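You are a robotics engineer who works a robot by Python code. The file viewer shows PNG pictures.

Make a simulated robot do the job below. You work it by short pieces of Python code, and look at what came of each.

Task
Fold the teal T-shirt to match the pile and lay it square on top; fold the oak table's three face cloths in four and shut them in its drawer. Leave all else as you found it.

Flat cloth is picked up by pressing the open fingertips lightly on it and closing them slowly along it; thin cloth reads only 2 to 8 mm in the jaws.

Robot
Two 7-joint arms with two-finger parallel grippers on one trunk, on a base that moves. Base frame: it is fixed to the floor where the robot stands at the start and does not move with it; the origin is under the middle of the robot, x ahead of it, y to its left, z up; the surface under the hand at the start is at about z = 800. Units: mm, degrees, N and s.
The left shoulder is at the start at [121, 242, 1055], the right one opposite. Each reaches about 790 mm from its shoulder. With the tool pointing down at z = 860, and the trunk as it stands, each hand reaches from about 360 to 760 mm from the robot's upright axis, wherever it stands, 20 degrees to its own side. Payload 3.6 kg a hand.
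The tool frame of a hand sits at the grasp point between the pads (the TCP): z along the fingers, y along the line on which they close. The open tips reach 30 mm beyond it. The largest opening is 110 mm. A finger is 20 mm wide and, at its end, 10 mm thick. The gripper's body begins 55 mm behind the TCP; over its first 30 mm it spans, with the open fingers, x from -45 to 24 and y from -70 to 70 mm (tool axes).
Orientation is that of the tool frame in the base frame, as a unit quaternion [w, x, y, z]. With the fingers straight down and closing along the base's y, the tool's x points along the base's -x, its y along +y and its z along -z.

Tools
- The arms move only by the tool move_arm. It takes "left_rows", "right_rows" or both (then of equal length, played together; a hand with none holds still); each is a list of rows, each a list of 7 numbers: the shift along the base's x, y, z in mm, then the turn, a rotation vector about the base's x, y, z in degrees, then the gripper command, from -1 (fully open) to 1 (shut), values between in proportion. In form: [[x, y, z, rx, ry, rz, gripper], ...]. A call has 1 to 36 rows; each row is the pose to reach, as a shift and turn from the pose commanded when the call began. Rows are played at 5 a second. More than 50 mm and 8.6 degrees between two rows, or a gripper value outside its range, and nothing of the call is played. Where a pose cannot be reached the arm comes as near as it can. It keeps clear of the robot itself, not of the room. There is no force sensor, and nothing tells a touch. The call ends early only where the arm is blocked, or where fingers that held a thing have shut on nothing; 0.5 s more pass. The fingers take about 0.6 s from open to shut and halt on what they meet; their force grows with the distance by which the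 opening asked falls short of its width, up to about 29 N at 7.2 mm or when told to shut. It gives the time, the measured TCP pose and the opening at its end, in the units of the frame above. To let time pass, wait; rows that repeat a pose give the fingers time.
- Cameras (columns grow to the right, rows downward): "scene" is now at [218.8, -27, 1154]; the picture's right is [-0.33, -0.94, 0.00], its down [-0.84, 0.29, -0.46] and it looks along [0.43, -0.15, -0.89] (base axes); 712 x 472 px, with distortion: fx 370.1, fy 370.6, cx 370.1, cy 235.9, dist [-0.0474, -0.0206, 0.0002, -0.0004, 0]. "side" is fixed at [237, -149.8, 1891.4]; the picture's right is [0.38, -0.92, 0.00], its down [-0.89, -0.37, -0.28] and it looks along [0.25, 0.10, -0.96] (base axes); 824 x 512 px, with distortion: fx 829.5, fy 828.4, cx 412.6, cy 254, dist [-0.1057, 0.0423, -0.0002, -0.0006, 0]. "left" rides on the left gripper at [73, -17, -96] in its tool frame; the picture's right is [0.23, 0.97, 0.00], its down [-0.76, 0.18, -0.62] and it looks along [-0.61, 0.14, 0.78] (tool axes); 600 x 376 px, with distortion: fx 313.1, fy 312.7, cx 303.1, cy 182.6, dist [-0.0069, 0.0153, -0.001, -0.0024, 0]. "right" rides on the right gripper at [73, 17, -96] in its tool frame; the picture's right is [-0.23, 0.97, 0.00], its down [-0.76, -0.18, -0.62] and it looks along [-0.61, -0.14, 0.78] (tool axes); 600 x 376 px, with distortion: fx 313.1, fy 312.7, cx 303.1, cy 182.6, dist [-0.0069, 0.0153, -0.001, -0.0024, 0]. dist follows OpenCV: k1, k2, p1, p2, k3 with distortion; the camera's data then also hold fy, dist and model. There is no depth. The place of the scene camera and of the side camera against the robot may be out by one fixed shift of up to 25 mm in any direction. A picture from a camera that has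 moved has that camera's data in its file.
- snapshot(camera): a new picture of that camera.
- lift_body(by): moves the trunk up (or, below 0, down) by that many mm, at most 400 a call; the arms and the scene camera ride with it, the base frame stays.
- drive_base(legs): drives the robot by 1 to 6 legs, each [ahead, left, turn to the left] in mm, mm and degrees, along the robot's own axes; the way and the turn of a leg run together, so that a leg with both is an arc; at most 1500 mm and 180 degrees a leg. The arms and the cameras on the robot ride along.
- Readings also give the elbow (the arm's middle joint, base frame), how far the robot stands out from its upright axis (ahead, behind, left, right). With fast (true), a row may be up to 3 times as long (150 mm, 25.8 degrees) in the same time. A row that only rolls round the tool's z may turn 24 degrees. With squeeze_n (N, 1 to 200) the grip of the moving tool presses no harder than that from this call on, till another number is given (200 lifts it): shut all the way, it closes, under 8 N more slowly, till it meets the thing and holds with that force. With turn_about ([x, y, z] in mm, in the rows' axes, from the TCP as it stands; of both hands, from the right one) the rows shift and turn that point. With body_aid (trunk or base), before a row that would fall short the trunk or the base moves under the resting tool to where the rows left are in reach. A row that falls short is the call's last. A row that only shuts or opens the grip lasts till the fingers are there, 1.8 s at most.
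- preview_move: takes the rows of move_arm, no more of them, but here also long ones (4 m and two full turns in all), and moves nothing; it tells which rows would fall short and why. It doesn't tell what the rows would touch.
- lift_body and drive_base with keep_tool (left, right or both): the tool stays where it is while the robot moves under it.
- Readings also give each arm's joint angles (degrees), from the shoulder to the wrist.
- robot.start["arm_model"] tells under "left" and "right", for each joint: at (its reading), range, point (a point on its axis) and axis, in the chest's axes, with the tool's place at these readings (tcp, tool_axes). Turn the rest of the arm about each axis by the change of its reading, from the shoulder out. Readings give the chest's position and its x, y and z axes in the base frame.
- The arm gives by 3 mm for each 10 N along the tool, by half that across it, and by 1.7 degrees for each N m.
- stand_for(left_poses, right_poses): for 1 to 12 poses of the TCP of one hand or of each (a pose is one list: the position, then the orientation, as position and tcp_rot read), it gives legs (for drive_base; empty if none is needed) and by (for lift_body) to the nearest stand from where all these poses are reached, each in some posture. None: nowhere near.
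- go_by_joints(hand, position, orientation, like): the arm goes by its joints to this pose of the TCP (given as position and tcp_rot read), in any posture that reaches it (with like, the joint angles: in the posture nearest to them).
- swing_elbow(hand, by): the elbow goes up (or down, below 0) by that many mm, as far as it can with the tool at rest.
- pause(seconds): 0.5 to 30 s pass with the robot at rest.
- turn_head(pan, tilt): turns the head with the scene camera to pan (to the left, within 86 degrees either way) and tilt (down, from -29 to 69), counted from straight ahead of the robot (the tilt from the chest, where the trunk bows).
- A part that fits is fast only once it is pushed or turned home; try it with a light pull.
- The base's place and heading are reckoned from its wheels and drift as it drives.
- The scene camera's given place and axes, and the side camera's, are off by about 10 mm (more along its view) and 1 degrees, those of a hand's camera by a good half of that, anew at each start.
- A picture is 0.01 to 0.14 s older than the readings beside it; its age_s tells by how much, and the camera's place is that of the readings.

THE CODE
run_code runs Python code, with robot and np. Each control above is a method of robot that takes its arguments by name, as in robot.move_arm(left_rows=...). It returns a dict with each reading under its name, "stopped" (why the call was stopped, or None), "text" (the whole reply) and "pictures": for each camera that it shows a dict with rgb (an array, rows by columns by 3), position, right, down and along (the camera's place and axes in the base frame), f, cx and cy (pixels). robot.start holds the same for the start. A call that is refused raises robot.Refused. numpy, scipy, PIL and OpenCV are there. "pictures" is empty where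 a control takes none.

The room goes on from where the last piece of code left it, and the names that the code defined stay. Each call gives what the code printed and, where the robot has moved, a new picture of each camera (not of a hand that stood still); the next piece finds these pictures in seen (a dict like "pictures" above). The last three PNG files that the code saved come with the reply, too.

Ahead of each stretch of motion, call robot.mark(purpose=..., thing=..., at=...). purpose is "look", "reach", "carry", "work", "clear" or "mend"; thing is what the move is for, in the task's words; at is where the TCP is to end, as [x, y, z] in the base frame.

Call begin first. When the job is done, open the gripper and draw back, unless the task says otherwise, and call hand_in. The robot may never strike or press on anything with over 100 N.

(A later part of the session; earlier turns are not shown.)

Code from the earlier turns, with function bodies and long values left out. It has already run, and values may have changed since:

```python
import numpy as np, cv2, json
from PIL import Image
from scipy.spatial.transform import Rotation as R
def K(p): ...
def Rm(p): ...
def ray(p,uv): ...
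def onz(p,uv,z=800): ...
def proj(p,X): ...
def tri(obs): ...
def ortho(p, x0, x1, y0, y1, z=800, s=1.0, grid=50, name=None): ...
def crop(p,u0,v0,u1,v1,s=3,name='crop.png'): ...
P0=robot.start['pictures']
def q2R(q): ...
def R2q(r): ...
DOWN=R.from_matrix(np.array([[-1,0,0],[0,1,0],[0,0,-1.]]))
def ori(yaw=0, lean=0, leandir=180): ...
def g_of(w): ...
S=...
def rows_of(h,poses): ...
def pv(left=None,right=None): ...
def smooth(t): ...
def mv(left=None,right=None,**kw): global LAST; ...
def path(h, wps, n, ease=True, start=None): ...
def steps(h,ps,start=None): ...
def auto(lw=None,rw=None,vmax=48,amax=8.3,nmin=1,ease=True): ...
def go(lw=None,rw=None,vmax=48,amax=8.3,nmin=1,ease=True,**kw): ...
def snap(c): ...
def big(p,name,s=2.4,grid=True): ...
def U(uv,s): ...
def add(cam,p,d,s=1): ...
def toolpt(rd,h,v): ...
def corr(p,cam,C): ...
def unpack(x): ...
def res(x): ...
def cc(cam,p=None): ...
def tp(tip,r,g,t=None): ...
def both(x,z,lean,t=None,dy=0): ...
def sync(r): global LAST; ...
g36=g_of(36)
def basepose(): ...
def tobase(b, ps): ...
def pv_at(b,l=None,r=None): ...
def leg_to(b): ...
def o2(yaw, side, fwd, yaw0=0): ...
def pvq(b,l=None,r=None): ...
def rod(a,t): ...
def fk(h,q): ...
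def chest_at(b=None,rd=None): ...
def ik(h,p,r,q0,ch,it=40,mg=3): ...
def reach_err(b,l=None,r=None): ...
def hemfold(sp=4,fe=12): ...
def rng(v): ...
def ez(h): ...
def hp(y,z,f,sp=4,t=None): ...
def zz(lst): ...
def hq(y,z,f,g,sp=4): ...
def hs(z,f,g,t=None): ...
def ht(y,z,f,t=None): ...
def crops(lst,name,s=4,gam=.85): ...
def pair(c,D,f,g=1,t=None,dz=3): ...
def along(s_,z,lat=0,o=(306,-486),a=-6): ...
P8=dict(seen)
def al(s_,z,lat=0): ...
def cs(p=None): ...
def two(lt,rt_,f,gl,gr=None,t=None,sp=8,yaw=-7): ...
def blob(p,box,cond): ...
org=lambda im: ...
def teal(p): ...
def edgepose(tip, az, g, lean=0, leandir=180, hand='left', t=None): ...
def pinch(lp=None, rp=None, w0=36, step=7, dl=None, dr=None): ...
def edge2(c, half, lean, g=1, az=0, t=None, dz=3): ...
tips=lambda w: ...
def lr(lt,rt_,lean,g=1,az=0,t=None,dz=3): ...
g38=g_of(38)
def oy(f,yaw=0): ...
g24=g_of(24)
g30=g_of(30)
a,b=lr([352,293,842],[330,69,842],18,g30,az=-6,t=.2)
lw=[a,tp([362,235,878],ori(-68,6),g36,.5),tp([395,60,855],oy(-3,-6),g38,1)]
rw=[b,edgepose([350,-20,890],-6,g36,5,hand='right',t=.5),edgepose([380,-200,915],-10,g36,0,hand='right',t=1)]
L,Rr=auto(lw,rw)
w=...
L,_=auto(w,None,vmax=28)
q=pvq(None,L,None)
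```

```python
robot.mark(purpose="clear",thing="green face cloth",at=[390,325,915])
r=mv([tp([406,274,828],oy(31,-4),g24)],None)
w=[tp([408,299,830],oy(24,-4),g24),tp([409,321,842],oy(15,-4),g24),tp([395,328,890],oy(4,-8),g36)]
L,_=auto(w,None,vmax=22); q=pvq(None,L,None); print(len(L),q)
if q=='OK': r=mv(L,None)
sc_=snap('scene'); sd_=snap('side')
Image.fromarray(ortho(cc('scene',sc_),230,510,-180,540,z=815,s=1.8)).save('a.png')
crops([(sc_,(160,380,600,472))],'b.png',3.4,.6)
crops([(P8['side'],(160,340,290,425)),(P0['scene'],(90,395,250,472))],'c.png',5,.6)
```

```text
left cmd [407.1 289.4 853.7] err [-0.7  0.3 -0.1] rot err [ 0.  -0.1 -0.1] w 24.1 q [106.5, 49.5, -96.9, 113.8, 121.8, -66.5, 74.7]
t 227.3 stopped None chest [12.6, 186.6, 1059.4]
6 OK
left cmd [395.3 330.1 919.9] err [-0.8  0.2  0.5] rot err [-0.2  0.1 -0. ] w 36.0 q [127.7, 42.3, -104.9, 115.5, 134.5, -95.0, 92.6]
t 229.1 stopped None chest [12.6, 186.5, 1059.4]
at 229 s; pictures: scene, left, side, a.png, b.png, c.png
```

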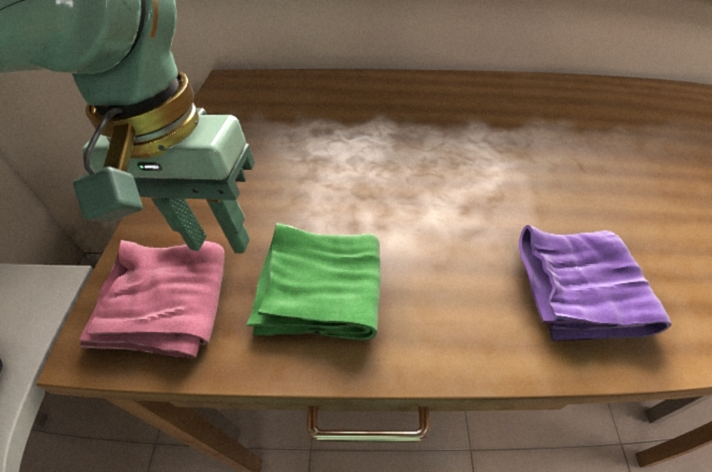

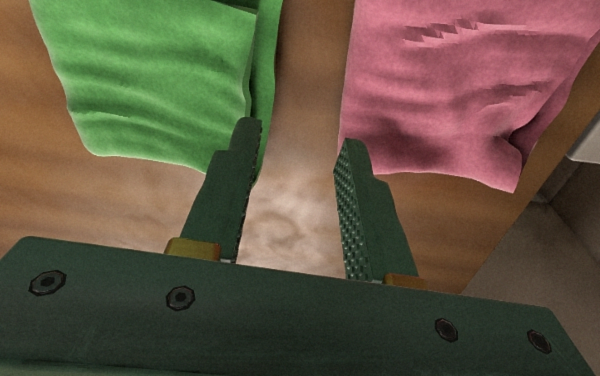

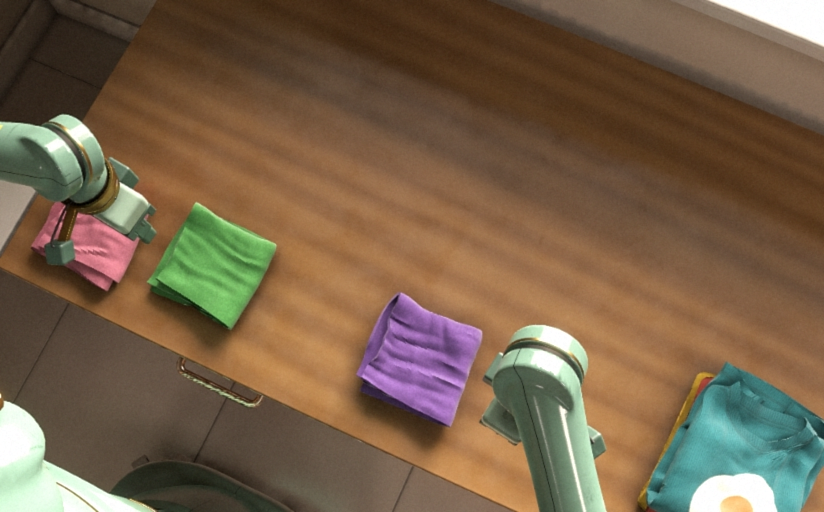

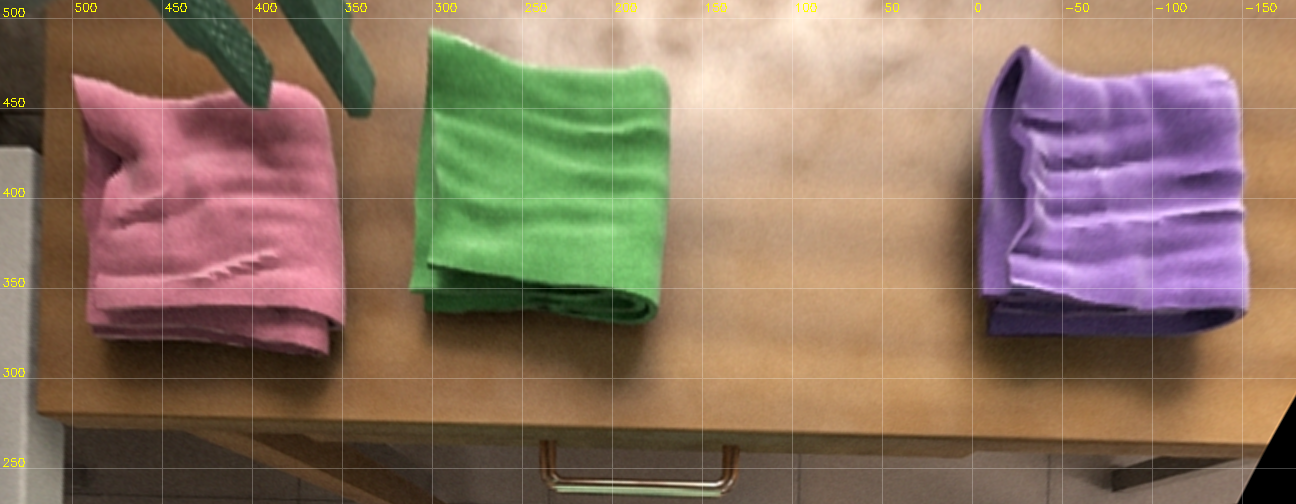

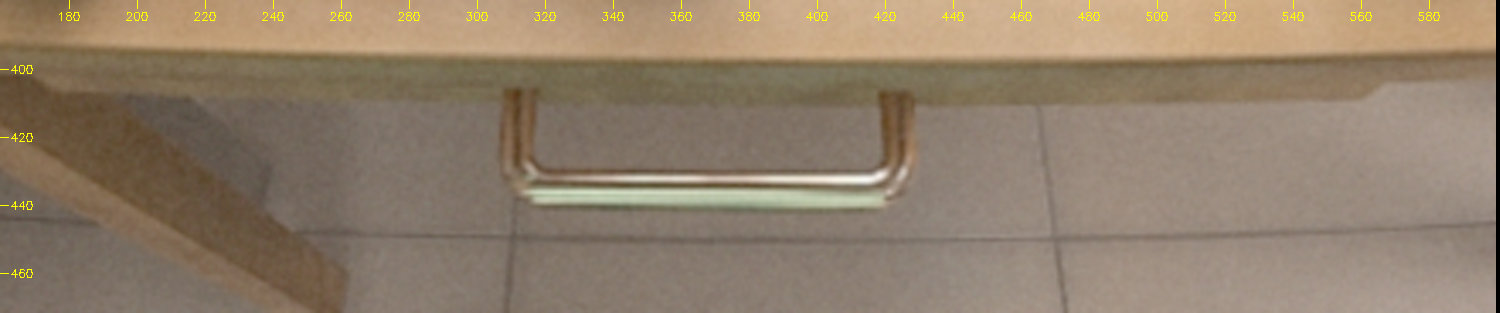

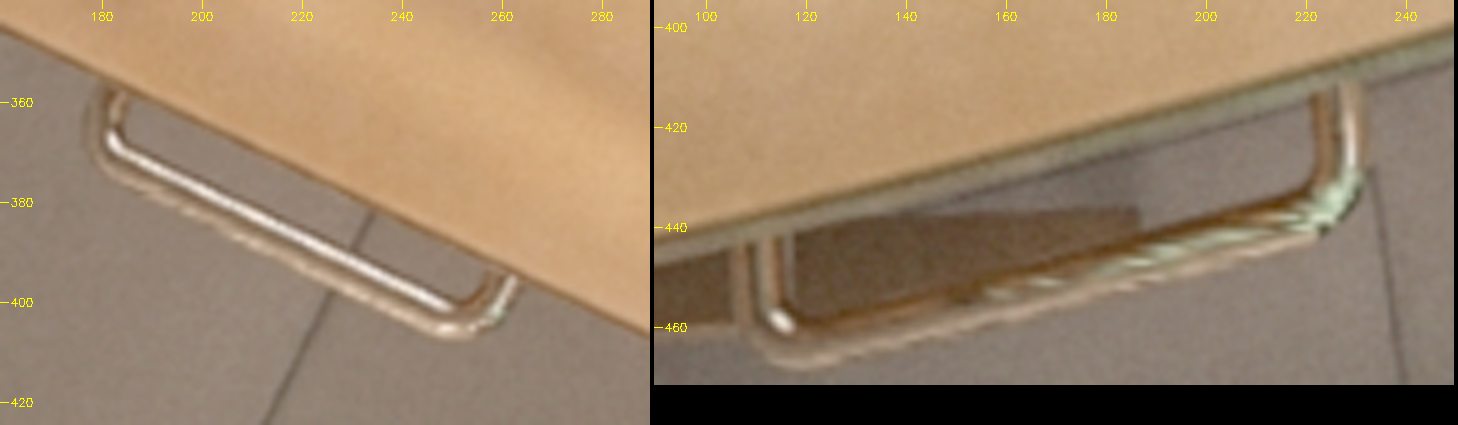

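```python
P16=dict(seen)
s0=cc('scene',P0['scene']); sd=cc('side',P8['side']); sn=cc('scene',sc_)
HL=tri([(s0,(112,463)),(sd,(179.5,371))]); HR=tri([(s0,(226,435)),(sd,(254,407))]); print(HL,HR)
z=(HL[0][2]+HR[0][2])/2
hn=onz(sn,[(312,435),(424,436)],z); print('now',hn, np.linalg.norm(hn[0]-hn[1]),np.linalg.norm(HL[0]-HR[0]))
print('table edge now',onz(sn,[(39,384),(200,394),(370,397),(560,396)],804).round(1))
print('table edge true',onz(sd,[(2,270),(180,356),(264,396),(440,478)],804).round(1))
for zz_ in (680,700,720): print(zz_,onz(sn,[(176,407),(370,410),(563,408)],zz_).round(0).tolist())
print('bar dia', 10.5/370*np.linalg.norm(hn[0]-sn['position'])*ray(sn,(370,435))[0]@sn['along'])
```

```text
(array([267.156, 240.225, 736.654]), array([1.9, 1.9])) (array([261.272, 118.195, 742.739]), array([1.3, 1.3]))
now [[255.55  244.648 739.696]
 [252.157 124.993 739.696]] 119.70331281476471 122.32418346091146
table edge now [[284.  525.4 804. ]
 [279.6 348.4 804. ]
 [275.4 182.4 804. ]
 [270.   -3.8 804. ]]
table edge true [[ 293.4  519.5  804. ]
 [ 282.4  227.   804. ]
 [ 277.4   98.8  804. ]
 [ 267.6 -155.8  804. ]]
680 [[301.0, 430.0, 680.0], [296.0, 182.0, 680.0], [289.0, -66.0, 680.0]]
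700 [[295.0, 420.0, 700.0], [291.0, 182.0, 700.0], [284.0, -56.0, 700.0]]
720 [[290.0, 410.0, 720.0], [285.0, 182.0, 720.0], [279.0, -46.0, 720.0]]
bar dia 11.145274225731043
at 229 s; pictures: none, as the robot has not moved
```

```python
def hpose(d,lean,g,hand='right',back=0,t=None,H=None):
    H=np.array(H if H is not None else [254,185,740.]); a=np.radians(-2); u=np.array([np.cos(a),np.sin(a),0])
    r_=edgepose([0,0,0],-2,0,lean,178,hand)[1]
    p=H-u*d-r_.apply([0,0,15+back]); return (p,r_,g) if t is None else (p,r_,g,t)
def oyl(f,yaw=0,back=0): return R.from_euler('z',yaw,degrees=True)*R.from_euler('y',-back,degrees=True)*R.from_euler('x',-f,degrees=True)*DOWN
for b in ([-260,185,-2],[-300,185,-2],[-340,185,-2],[-300,120,-2],[-300,60,-2],[-270,60,5]):
    out=[]
    for hand in ('right','left'):
        for lean in (35,50):
            ps=[hpose(0,lean,0,hand,40),hpose(0,lean,0,hand),hpose(100,lean,0,hand),hpose(160,lean,0,hand),hpose(210,lean,0,hand)]
            t=pvq(b,ps if hand=='left' else None,ps if hand=='right' else None); out.append((hand[0],lean,t[:75]))
    print(b); [print('   ',o) for o in out]
    print('   pinch',[np.round(reach_err(b,[tp([392,372,807],oyl(-5,0,k),0)],[tp([395,-125,801],oyl(-5,0,k),0)])).tolist()+np.round(reach_err(b,[tp([403,190,807],oyl(-5,0,k),0)],[tp([403,190,801],oyl(-5,0,k),0)])).tolist() for k in (0,10)])
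```

```text
[-260, 185, -2]
    ('r', 35, "right : row 4, 5 (row 4: the arm would meet the robot's body; short by 44.0")
    ('r', 50, "right : row 3, 4, 5 (row 3: the arm would meet the robot's body; short by 1")
    ('l', 35, "left : row 4, 5 (row 4: the arm would meet the robot's body; short by 46.0 ")
    ('l', 50, "left : row 3, 4, 5 (row 3: the arm would meet the robot's body; short by 16")
   pinch [[0.0, 0.0, 0.0, 0.0], [0.0, 0.0, 0.0, 0.0]]
[-300, 185, -2]
    ('r', 35, "right : row 4, 5 (row 4: the arm would meet the robot's body; short by 4.0 ")
    ('r', 50, "right : row 4, 5 (row 4: the arm would meet the robot's body; short by 34.0")
    ('l', 35, "left : row 4, 5 (row 4: the arm would meet the robot's body; short by 6.0 m")
    ('l', 50, "left : row 4, 5 (row 4: the arm would meet the robot's body; short by 36.0 ")
   pinch [[0.0, 0.0, 29.0, 24.0], [0.0, 0.0, 0.0, 0.0]]
[-340, 185, -2]
    ('r', 35, "right : row 5 (row 5: the arm would meet the robot's body; short by 14.0 mm")
    ('r', 50, "right : row 5 (row 5: the arm would meet the robot's body; short by 44.0 mm")
    ('l', 35, "left : row 5 (row 5: the arm would meet the robot's body; short by 16.0 mm ")
    ('l', 50, "left : row 5 (row 5: the arm would meet the robot's body; short by 46.0 mm ")
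   pinch [[3.0, 20.0, 55.0, 51.0], [0.0, 0.0, 36.0, 26.0]]
[-300, 120, -2]
    ('r', 35, "right : row 5 (row 5: the arm would meet the robot's body; short by 42.0 mm")
    ('r', 50, "right : row 4, 5 (row 4: the arm would meet the robot's body; short by 20.0")
    ('l', 35, "left : row 5 (row 5: the arm would meet the robot's body; short by 39.0 mm ")
    ('l', 50, "left : row 4, 5 (row 4: the arm would meet the robot's body; short by 19.0 ")
   pinch [[0.0, 0.0, 1.0, 46.0], [0.0, 0.0, 0.0, 34.0]]
[-300, 60, -2]
    ('r', 35, 'right : row 1, 2, 3, 5 (row 1: the arm would meet the other arm; short by 4')
    ('r', 50, "right : row 5 (row 5: the arm would meet the robot's body; short by 31.0 mm")
    ('l', 35, 'left : row 4, 5 (row 4: joint 4 at its end (1 is at the shoulder); short by')
    ('l', 50, 'left : row 4, 5 (row 4: joint 4 at its end (1 is at the shoulder); short by')
   pinch [[0.0, 0.0, 0.0, 86.0], [0.0, 0.0, 0.0, 83.0]]
[-270, 60, 5]
    ('r', 35, "right : row 5 (row 5: the arm would meet the robot's body; short by 45.0 mm")
    ('r', 50, "right : row 4, 5 (row 4: the arm would meet the robot's body; short by 21.0")
    ('l', 35, 'left : row 4, 5 (row 4: joint 4 at its end (1 is at the shoulder); short by')
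    ('l', 50, "left : row 4, 5 (row 4: the arm would meet the robot's body; short by 19.0 ")
   pinch [[0.0, 0.0, 0.0, 22.0], [0.0, 0.0, 0.0, 0.0]]
at 229 s; pictures: scene, side
```

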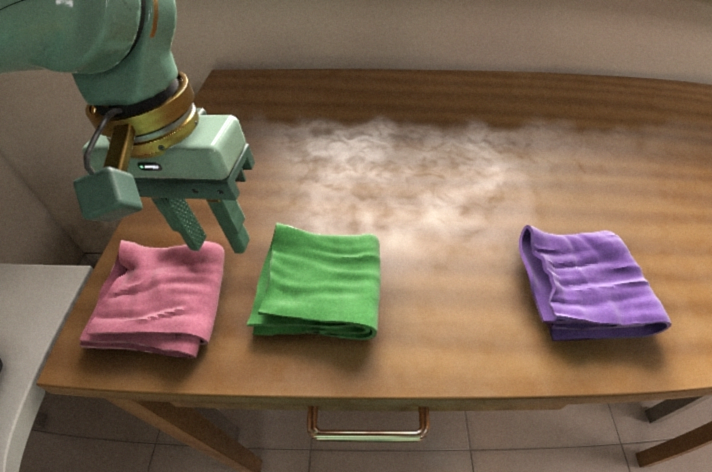

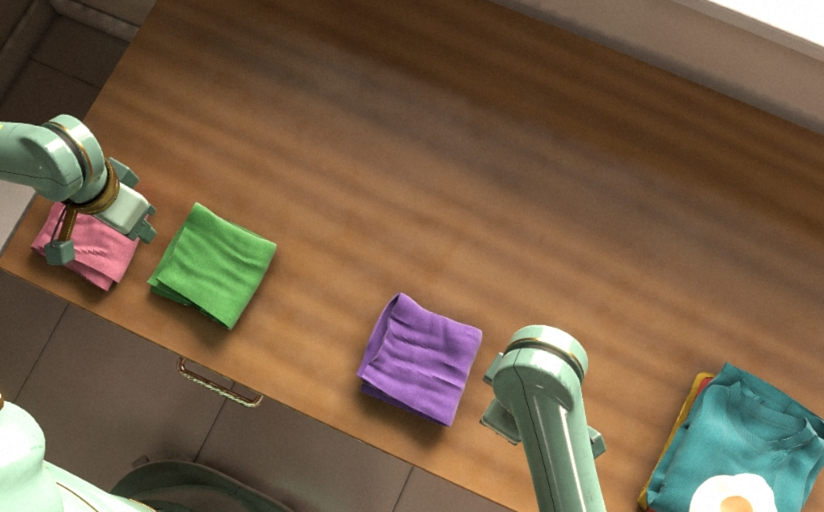

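```python
ps=[hpose(0,40,0,'right',40),hpose(0,40,0),hpose(60,34,0),hpose(140,20,0),hpose(215,10,0)]
print(pvq([-290,185,-2],None,ps))
print('cabinet foot',onz(cc('left',P8['left']),[(25,232)],0))
robot.mark(purpose="reach",thing="oak table's drawer (handle)",at=[245,185,752])
r=robot.drive_base(legs=[leg_to([-290,187,-2])]); sync(r)
sc_=snap('scene'); crops([(sc_,(200,240,540,360))],'a.png',4.4,.6)
```

```text
OK
cabinet foot [[ -840.336 -1744.798     0.   ]]
base [-290.7, 187.2, -2.2] L [192.8, 327.3, 920.7] R [176.1, -202.4, 945.6] chest [-190.0, 184.8, 1059.7] stopped None
at 231 s; pictures: scene, right, left, side, a.png
```

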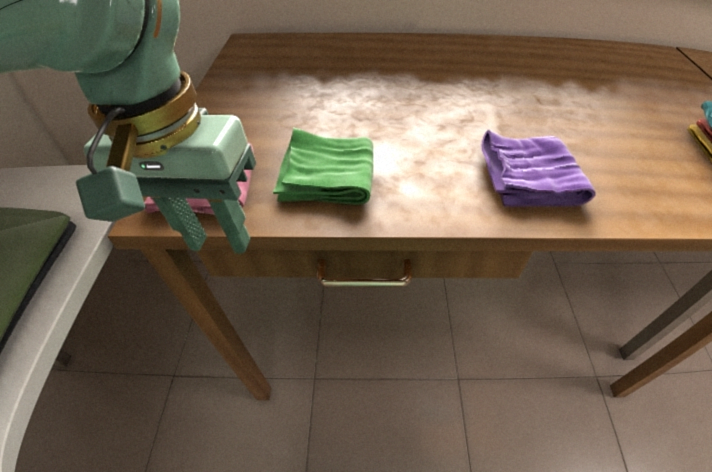

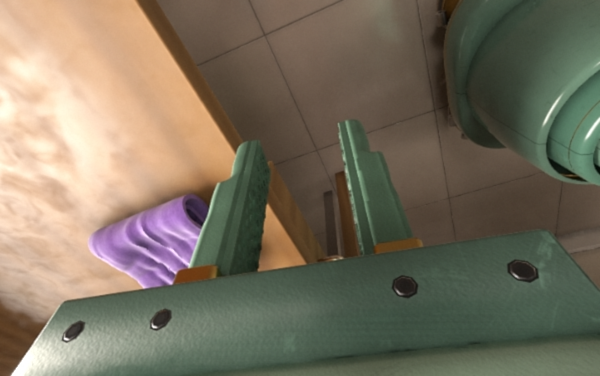

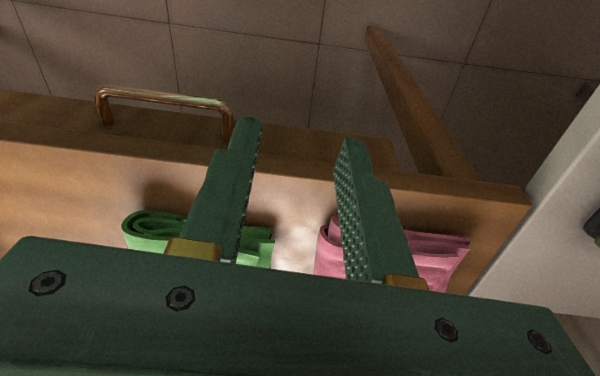

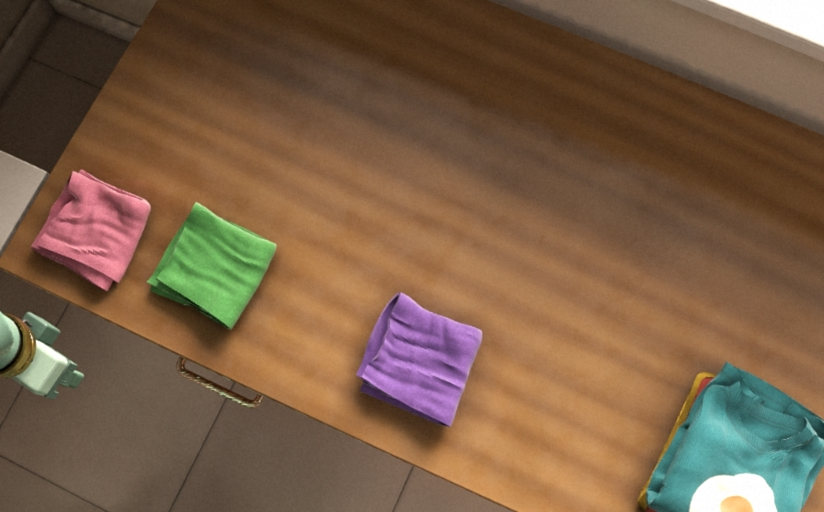

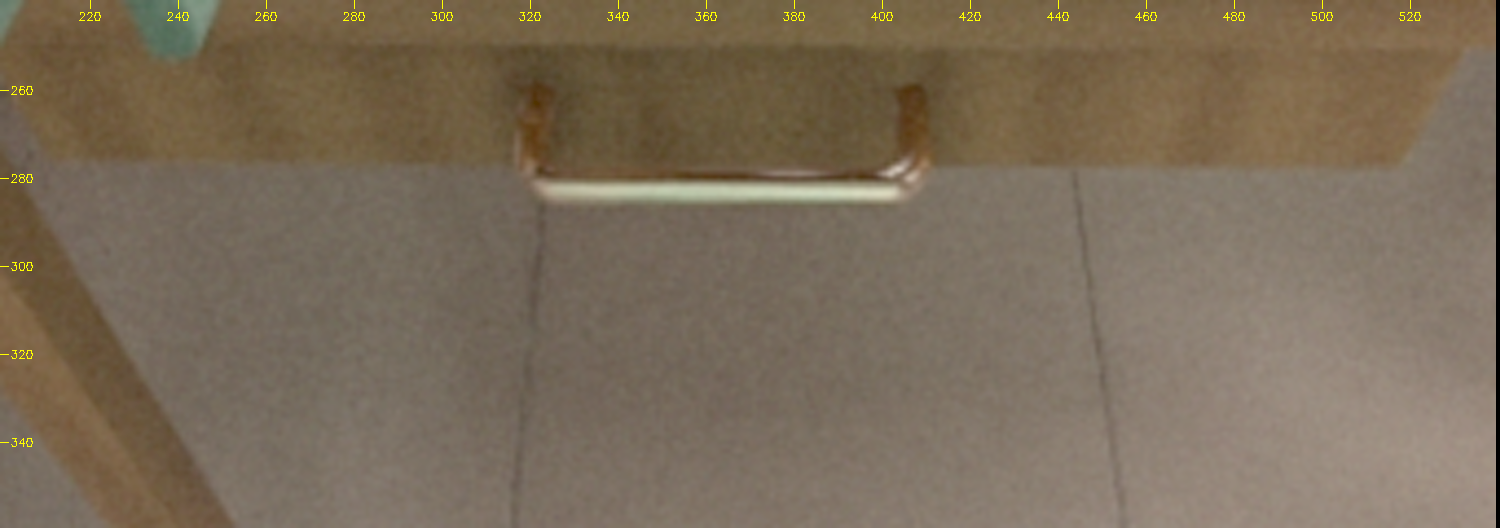

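```python
P17=dict(seen)
s1=cc('scene',P16['scene']); s2=cc('scene',P17['scene']); l2=cc('left',P17['left'])
HL=tri([(s1,(312,435)),(s2,(320.5,281.5))]); HR=tri([(s1,(424,436)),(s2,(408,281.5))]); print(HL,HR)
print('with left cam',tri([(s2,(408,281.5)),(l2,(99,92))]),tri([(s2,(320.5,281.5)),(l2,(228,107))]))
Hc=(HL[0]+HR[0])/2
print('post feet',onz(s2,[(322,261),(407,261)],Hc[2]))
print('front low corners',tri([(s1,(176,407)),(s2,(211,276))]),tri([(s1,(563,408)),(s2,(518,278))]))
print('table edge',onz(s2,[(108,235),(370,238),(700,238)],804))
```

```text
(array([258.84 , 247.009, 723.54 ]), array([0.2, 0.2])) (array([254.979, 122.052, 725.41 ]), array([0.9, 0.9]))
with left cam (array([254.825, 121.096, 728.995]), array([1.8, 1.8])) (array([256.867, 246.378, 727.954]), array([0.8, 0.8]))
post feet [[294.723 247.082 724.475]
 [292.142 119.282 724.475]]
front low corners (array([300.502, 430.527, 680.143]), array([0.3, 0.3])) (array([290.241, -67.188, 675.37 ]), array([1.4, 1.4]))
table edge [[ 284.359  528.452  804.   ]
 [ 272.129  175.663  804.   ]
 [ 262.885 -283.223  804.   ]]
at 231 s; pictures: none, as the robot has not moved
```

```python
HB=np.array([254,184,723.])
w=[edgepose([185,20,880],-5,g36,22,hand='right'),hpose(0,45,g36,'right',45,H=HB)]
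_,Rr=auto(None,w); q=pvq(None,None,Rr); print(len(Rr),q)
if q=='OK':
    robot.mark(purpose="reach",thing="oak table's drawer (handle)",at=[243,184,734])
    r=mv(None,Rr); print(r['right_elbow'])
    p=cc('right',snap('right')); im=p['rgb'].copy()
    for yy in np.linspace(-60,60,7):
        uv=proj(p,HB+[yy*0.033,yy,0])[0]; cv2.circle(im,(int(round(uv[0])),int(round(uv[1]))),2,(255,0,0),-1)
    big(dict(rgb=im),'a.png',2.4)
```

```text
11 OK
right cmd [211.6 185.5 765.4] err [ 0.9 -0.1 -0.4] rot err [0.1 0.1 0. ] w 36.0 q [81.4, 10.9, -96.2, 110.9, 59.9, -120.2, 50.0]
t 234.3 stopped None chest [-189.3, 185.1, 1058.9]
[99.9, -97.9, 918.1]
at 234 s; pictures: scene, right, side, a.png
```

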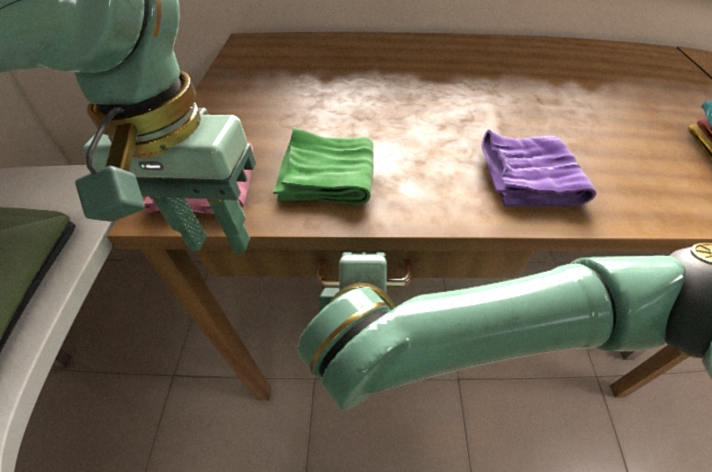

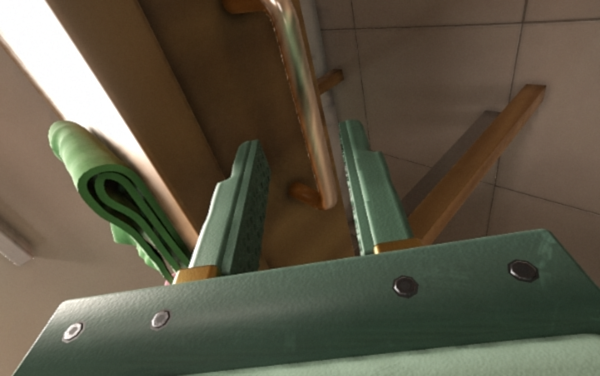

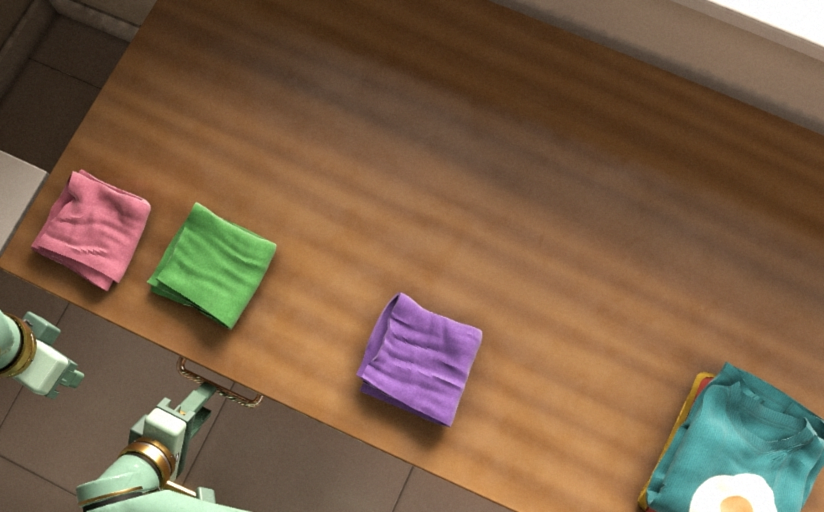

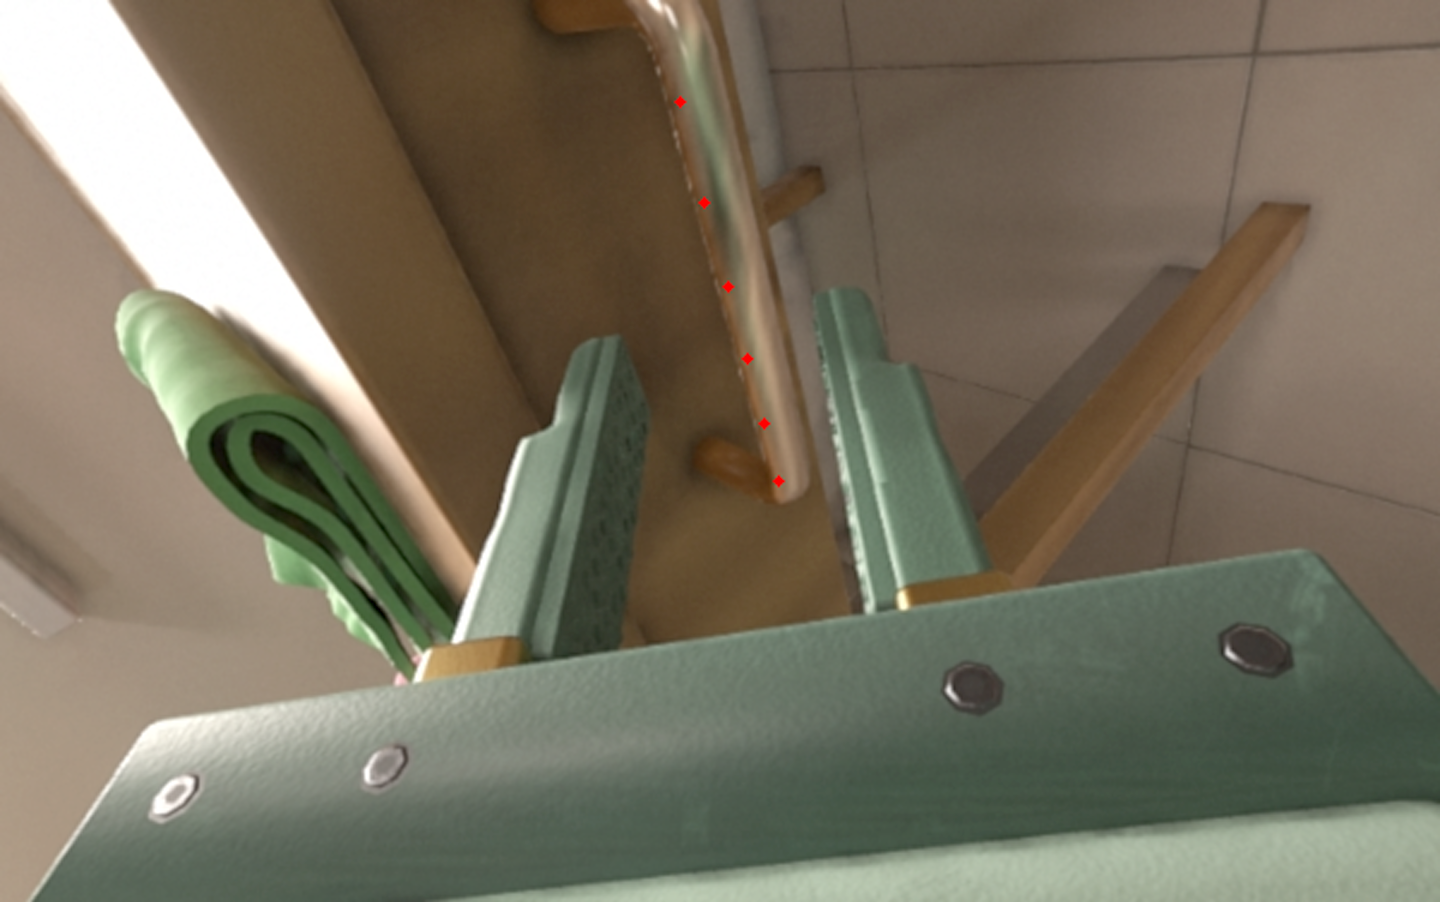

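```python
def hpose(d,lean,g,hand='right',back=0,t=None,H=None):
    H=np.array(H if H is not None else HB); a=np.radians(-1.7); u=np.array([np.cos(a),np.sin(a),0])
    r_=edgepose([0,0,0],-1.7,0,lean,178.3,hand)[1]
    p=H-u*d-r_.apply([0,0,15+back]); return (p,r_,g) if t is None else (p,r_,g,t)
HB=np.array([250.6,184,719.8])
_,Rr=auto(None,[hpose(0,45,g36,back=18),hpose(0,45,g36)],vmax=18)
r=mv(None,Rr+[hpose(0,45,1)])
e=np.array(r['right_position'])-S['right']['p']
if 6<r['right_width']<14 and np.linalg.norm(e)<5:
    rows=[hpose(d,45-max(0,d-20)*0.18,1) for d in (5,15,30,50,72,95,118,138,150)]
    print(pvq(None,None,rows))
    robot.mark(purpose="work",thing="oak table's drawer (pull open)",at=list(hpose(215,10,1)[0]))
    r=mv(None,rows)
```

```text
right cmd [240.  184.3 730.4] err [ 1.8 -0.2  0.6] rot err [-0.   0.1  0. ] w 11.6 q [81.0, 10.7, -98.9, 102.5, 51.9, -107.5, 42.8]
t 236.0 stopped None chest [-189.3, 185.0, 1059.0]
OK
right cmd [ 95.1 188.6 733.7] err [ 6.5 -2.3  3.5] rot err [-0.8 -1.5  0.3] w 11.9 q [77.6, 9.6, -95.6, 119.7, 84.7, -129.5, 62.4]
t 238.3 stopped None chest [-189.2, 184.6, 1059.7]
at 238 s; pictures: scene, right, side
```

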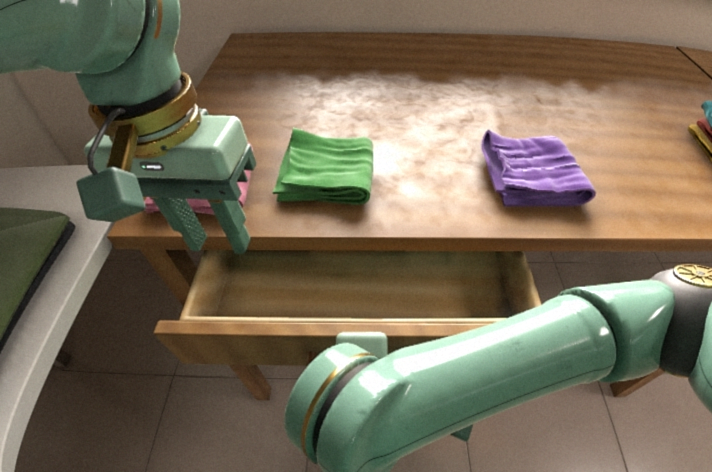

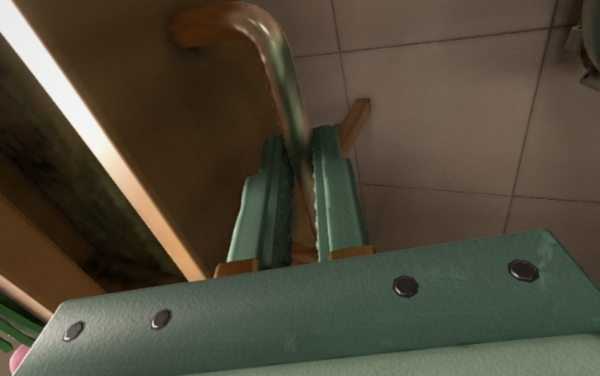

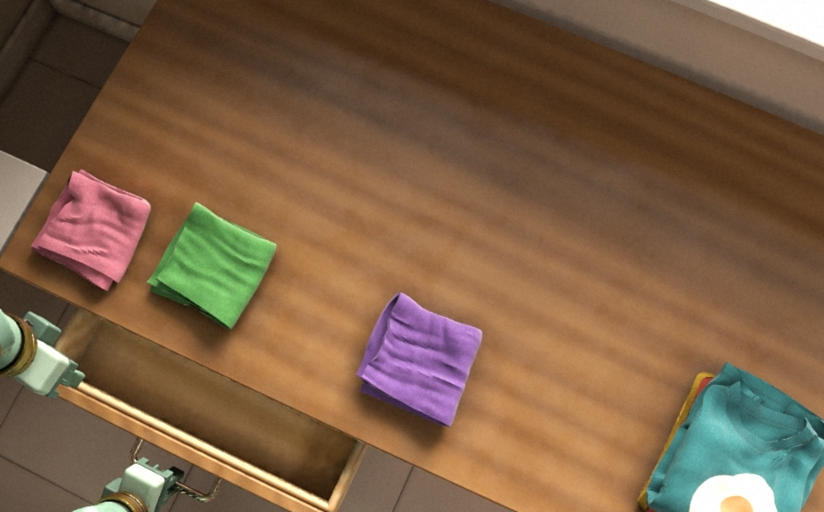

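```python
r=mv(None,[hpose(d,l_,1) for d,l_ in ((156,20.5),(164,19))])
e=np.array(r['right_position'])-S['right']['p']
if e[0]<9 and r['right_width']>8:
    rows=[hpose(d,l_,1) for d,l_ in ((174,17.5),(186,16),(198,14.5))]
    print(pvq(None,None,rows)); r=mv(None,rows)
    e=np.array(r['right_position'])-S['right']['p']
Image.fromarray(ortho(cc('scene',snap('scene')),20,320,-110,480,z=773,s=2.2)).save('a.png')
```

```text
right cmd [ 81.8 189.  734. ] err [ 6.1 -2.4  3.9] rot err [-0.8 -1.7  0.3] w 11.9 q [77.9, 9.3, -95.9, 120.9, 87.8, -129.8, 64.3]
t 239.1 stopped None chest [-189.2, 184.4, 1059.7]
OK
right cmd [ 48.9 190.  734.3] err [ 5.5 -3.2  4.3] rot err [-0.7 -1.4  0.3] w 11.9 q [78.6, 8.2, -97.3, 123.8, 93.2, -129.9, 69.4]
t 240.1 stopped None chest [-189.1, 184.3, 1059.6]
at 240 s; pictures: scene, right, side, a.png
```

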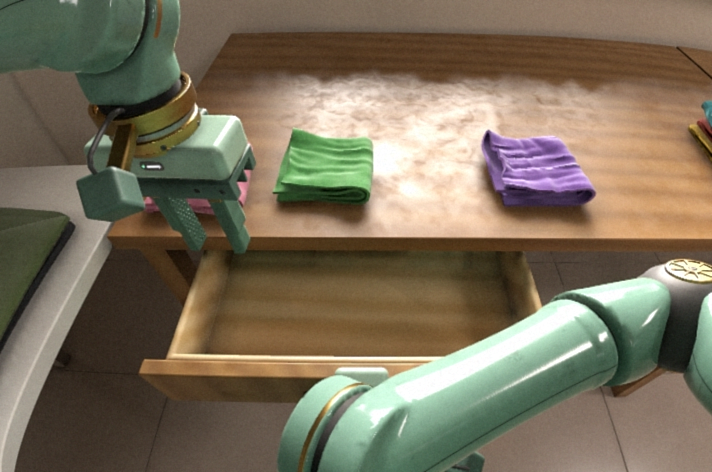

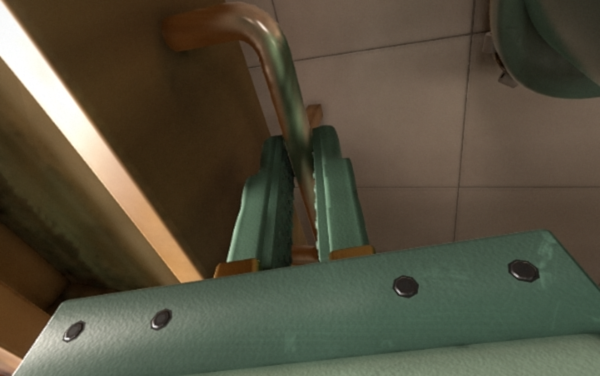

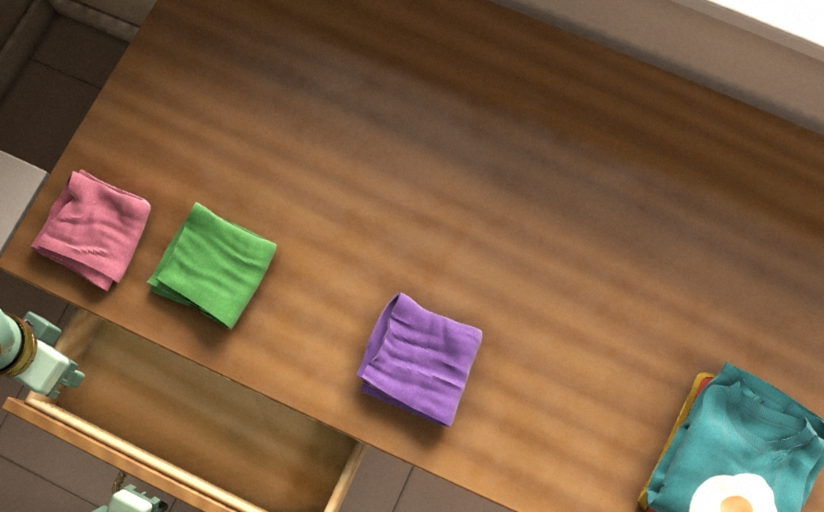

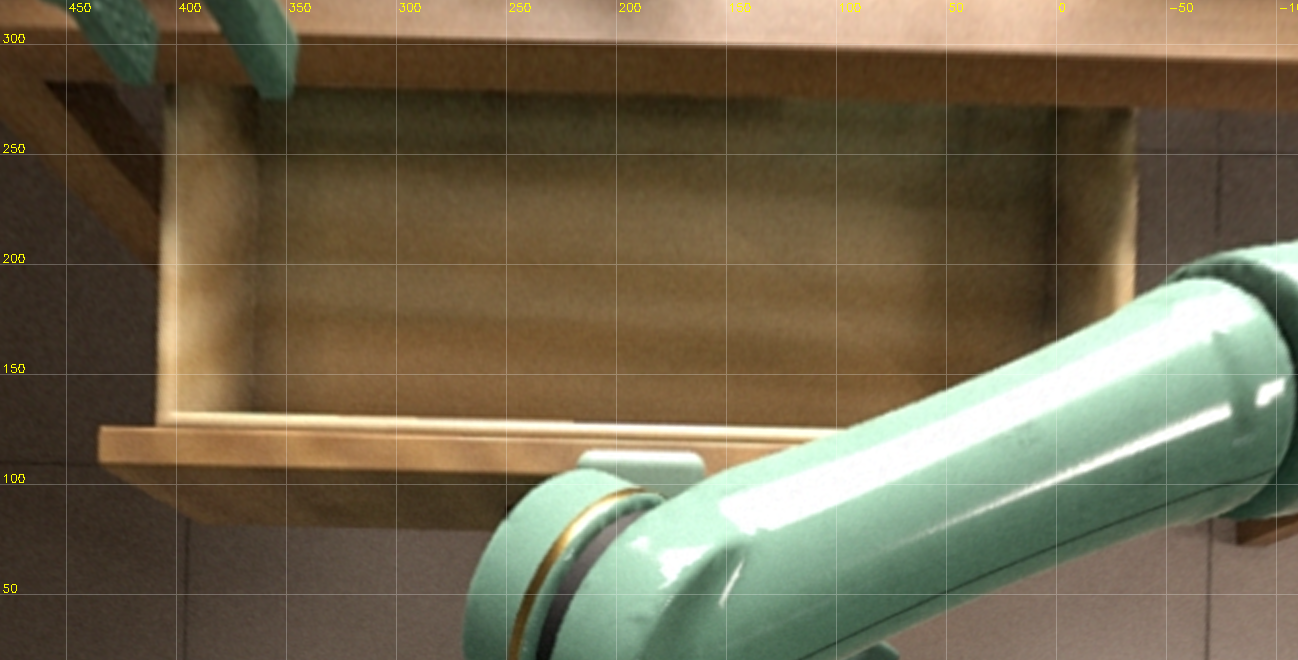

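```python
def hp2(d,l_,g,back=0):
    p,r_,g=hpose(d,l_,g,back=back); return (p+[0,-3,3.5],r_,g)
rows=[hp2(d,l_,1) for d,l_ in ((208,12.5),(220,10.5),(230,8.5),(236,7.5))]
q=pvq(None,None,rows); print(q)
if q=='OK':
    r=mv(None,rows)
    Image.fromarray(ortho(cc('scene',snap('scene')),20,320,-110,480,z=765,s=2.2)).save('a.png')
```

```text
OK
right cmd [ 12.7 188.1 738.2] err [ 5.6 -0.3  1.9] rot err [-0.7 -1.3  0.5] w 11.9 q [63.5, 7.8, -86.7, 126.0, 105.9, -151.3, 78.2]
t 241.9 stopped None chest [-189.1, 184.9, 1060.2]
at 242 s; pictures: scene, right, side, a.png
```

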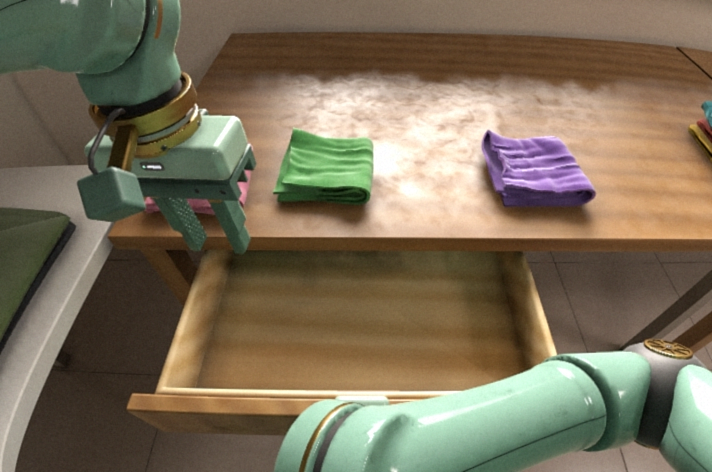

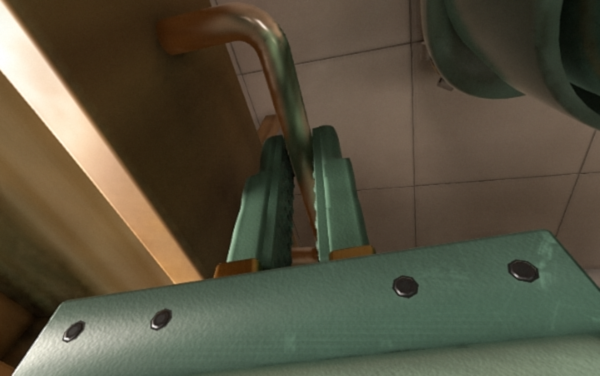

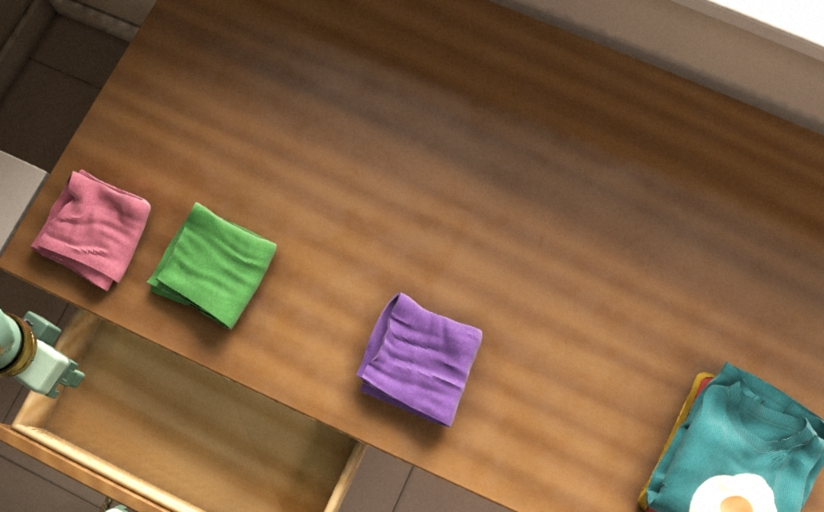

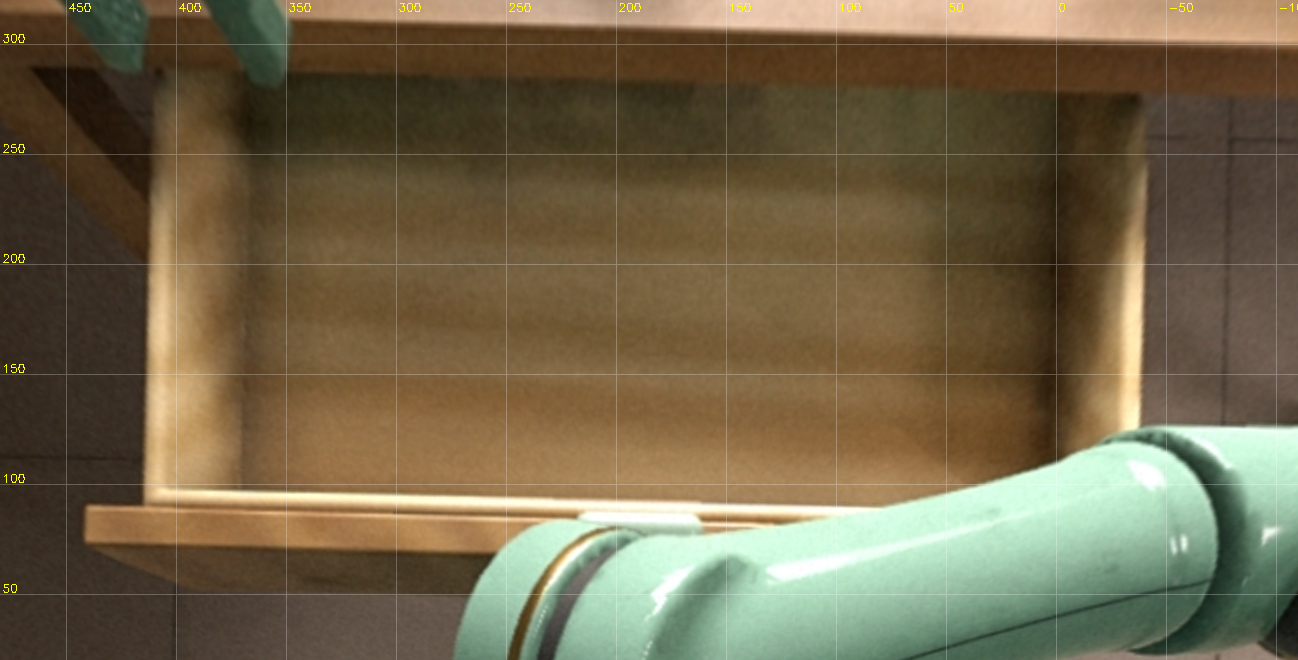

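```python
g26=g_of(26); g44=g_of(44)
robot.mark(purpose="clear",thing="oak table's drawer",at=[10,185,830])
p,r_,_=hp2(231,7.5,1); r=mv(None,[(p,r_,g26)])
def oyr(f,yaw=0,back=0): return oyl(f,yaw,back)*R.from_euler('z',180,degrees=True)
rw=[(p+[-6,0,55],r_,g26,.14),tp([40,150,835],ori(100,4),g36,.3),tp([230,-30,890],ori(140,0),g44,.66),tp([394,-128,868],oyr(-8,-1),g44,1)]
lw=[(S['left']['p'],S['left']['r'],g36,.14),tp([215,330,890],oy(2,-8),g44,.3),tp([310,350,890],oy(-4,-4),g44,.66),tp([388,370,872],oy(-8,-1),g44,1)]
L,Rr=auto(lw,rw); q=pvq(None,L,Rr); print(len(L),q)
if q=='OK':
    robot.mark(purpose="reach",thing="pink and purple face cloths (folded edges)",at=list(L[-1][0]))
    r=mv(L,Rr); print(r['left_elbow'],r['right_elbow'])
    Image.fromarray(np.hstack([ortho(cc('left',snap('left')),300,490,320,520,z=822,s=3),ortho(cc('right',snap('right')),300,490,-180,20,z=816,s=3)])).save('a.png')
```

```text
right cmd [ 17.7 187.9 738.2] err [ 0.2 -0.  -0.6] rot err [-0.   0.2 -0. ] w 25.8 q [64.1, 8.4, -86.6, 125.6, 104.4, -147.2, 75.3]
t 242.7 stopped None chest [-189.7, 185.0, 1059.8]
23 OK
left cmd [387.9 365.8 901.7] err [ 0.2  0.1 -0.4] rot err [-0.1  0.2 -0. ] w 44.2 q [117.9, 18.8, -107.3, 55.8, 135.5, -109.4, 71.2]
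right cmd [ 393.9 -132.2  897.7] err [ 0.2 -0.6 -0.1] rot err [-0.1 -0.  -0. ] w 43.9 q [94.7, 21.1, -40.2, 40.6, 106.1, -136.6, -120.0]
t 247.9 stopped None chest [-189.6, 184.8, 1060.1]
[140.1, 489.1, 1106.1] [112.0, -162.9, 1015.9]
at 248 s; pictures: scene, right, left, side, a.png
```

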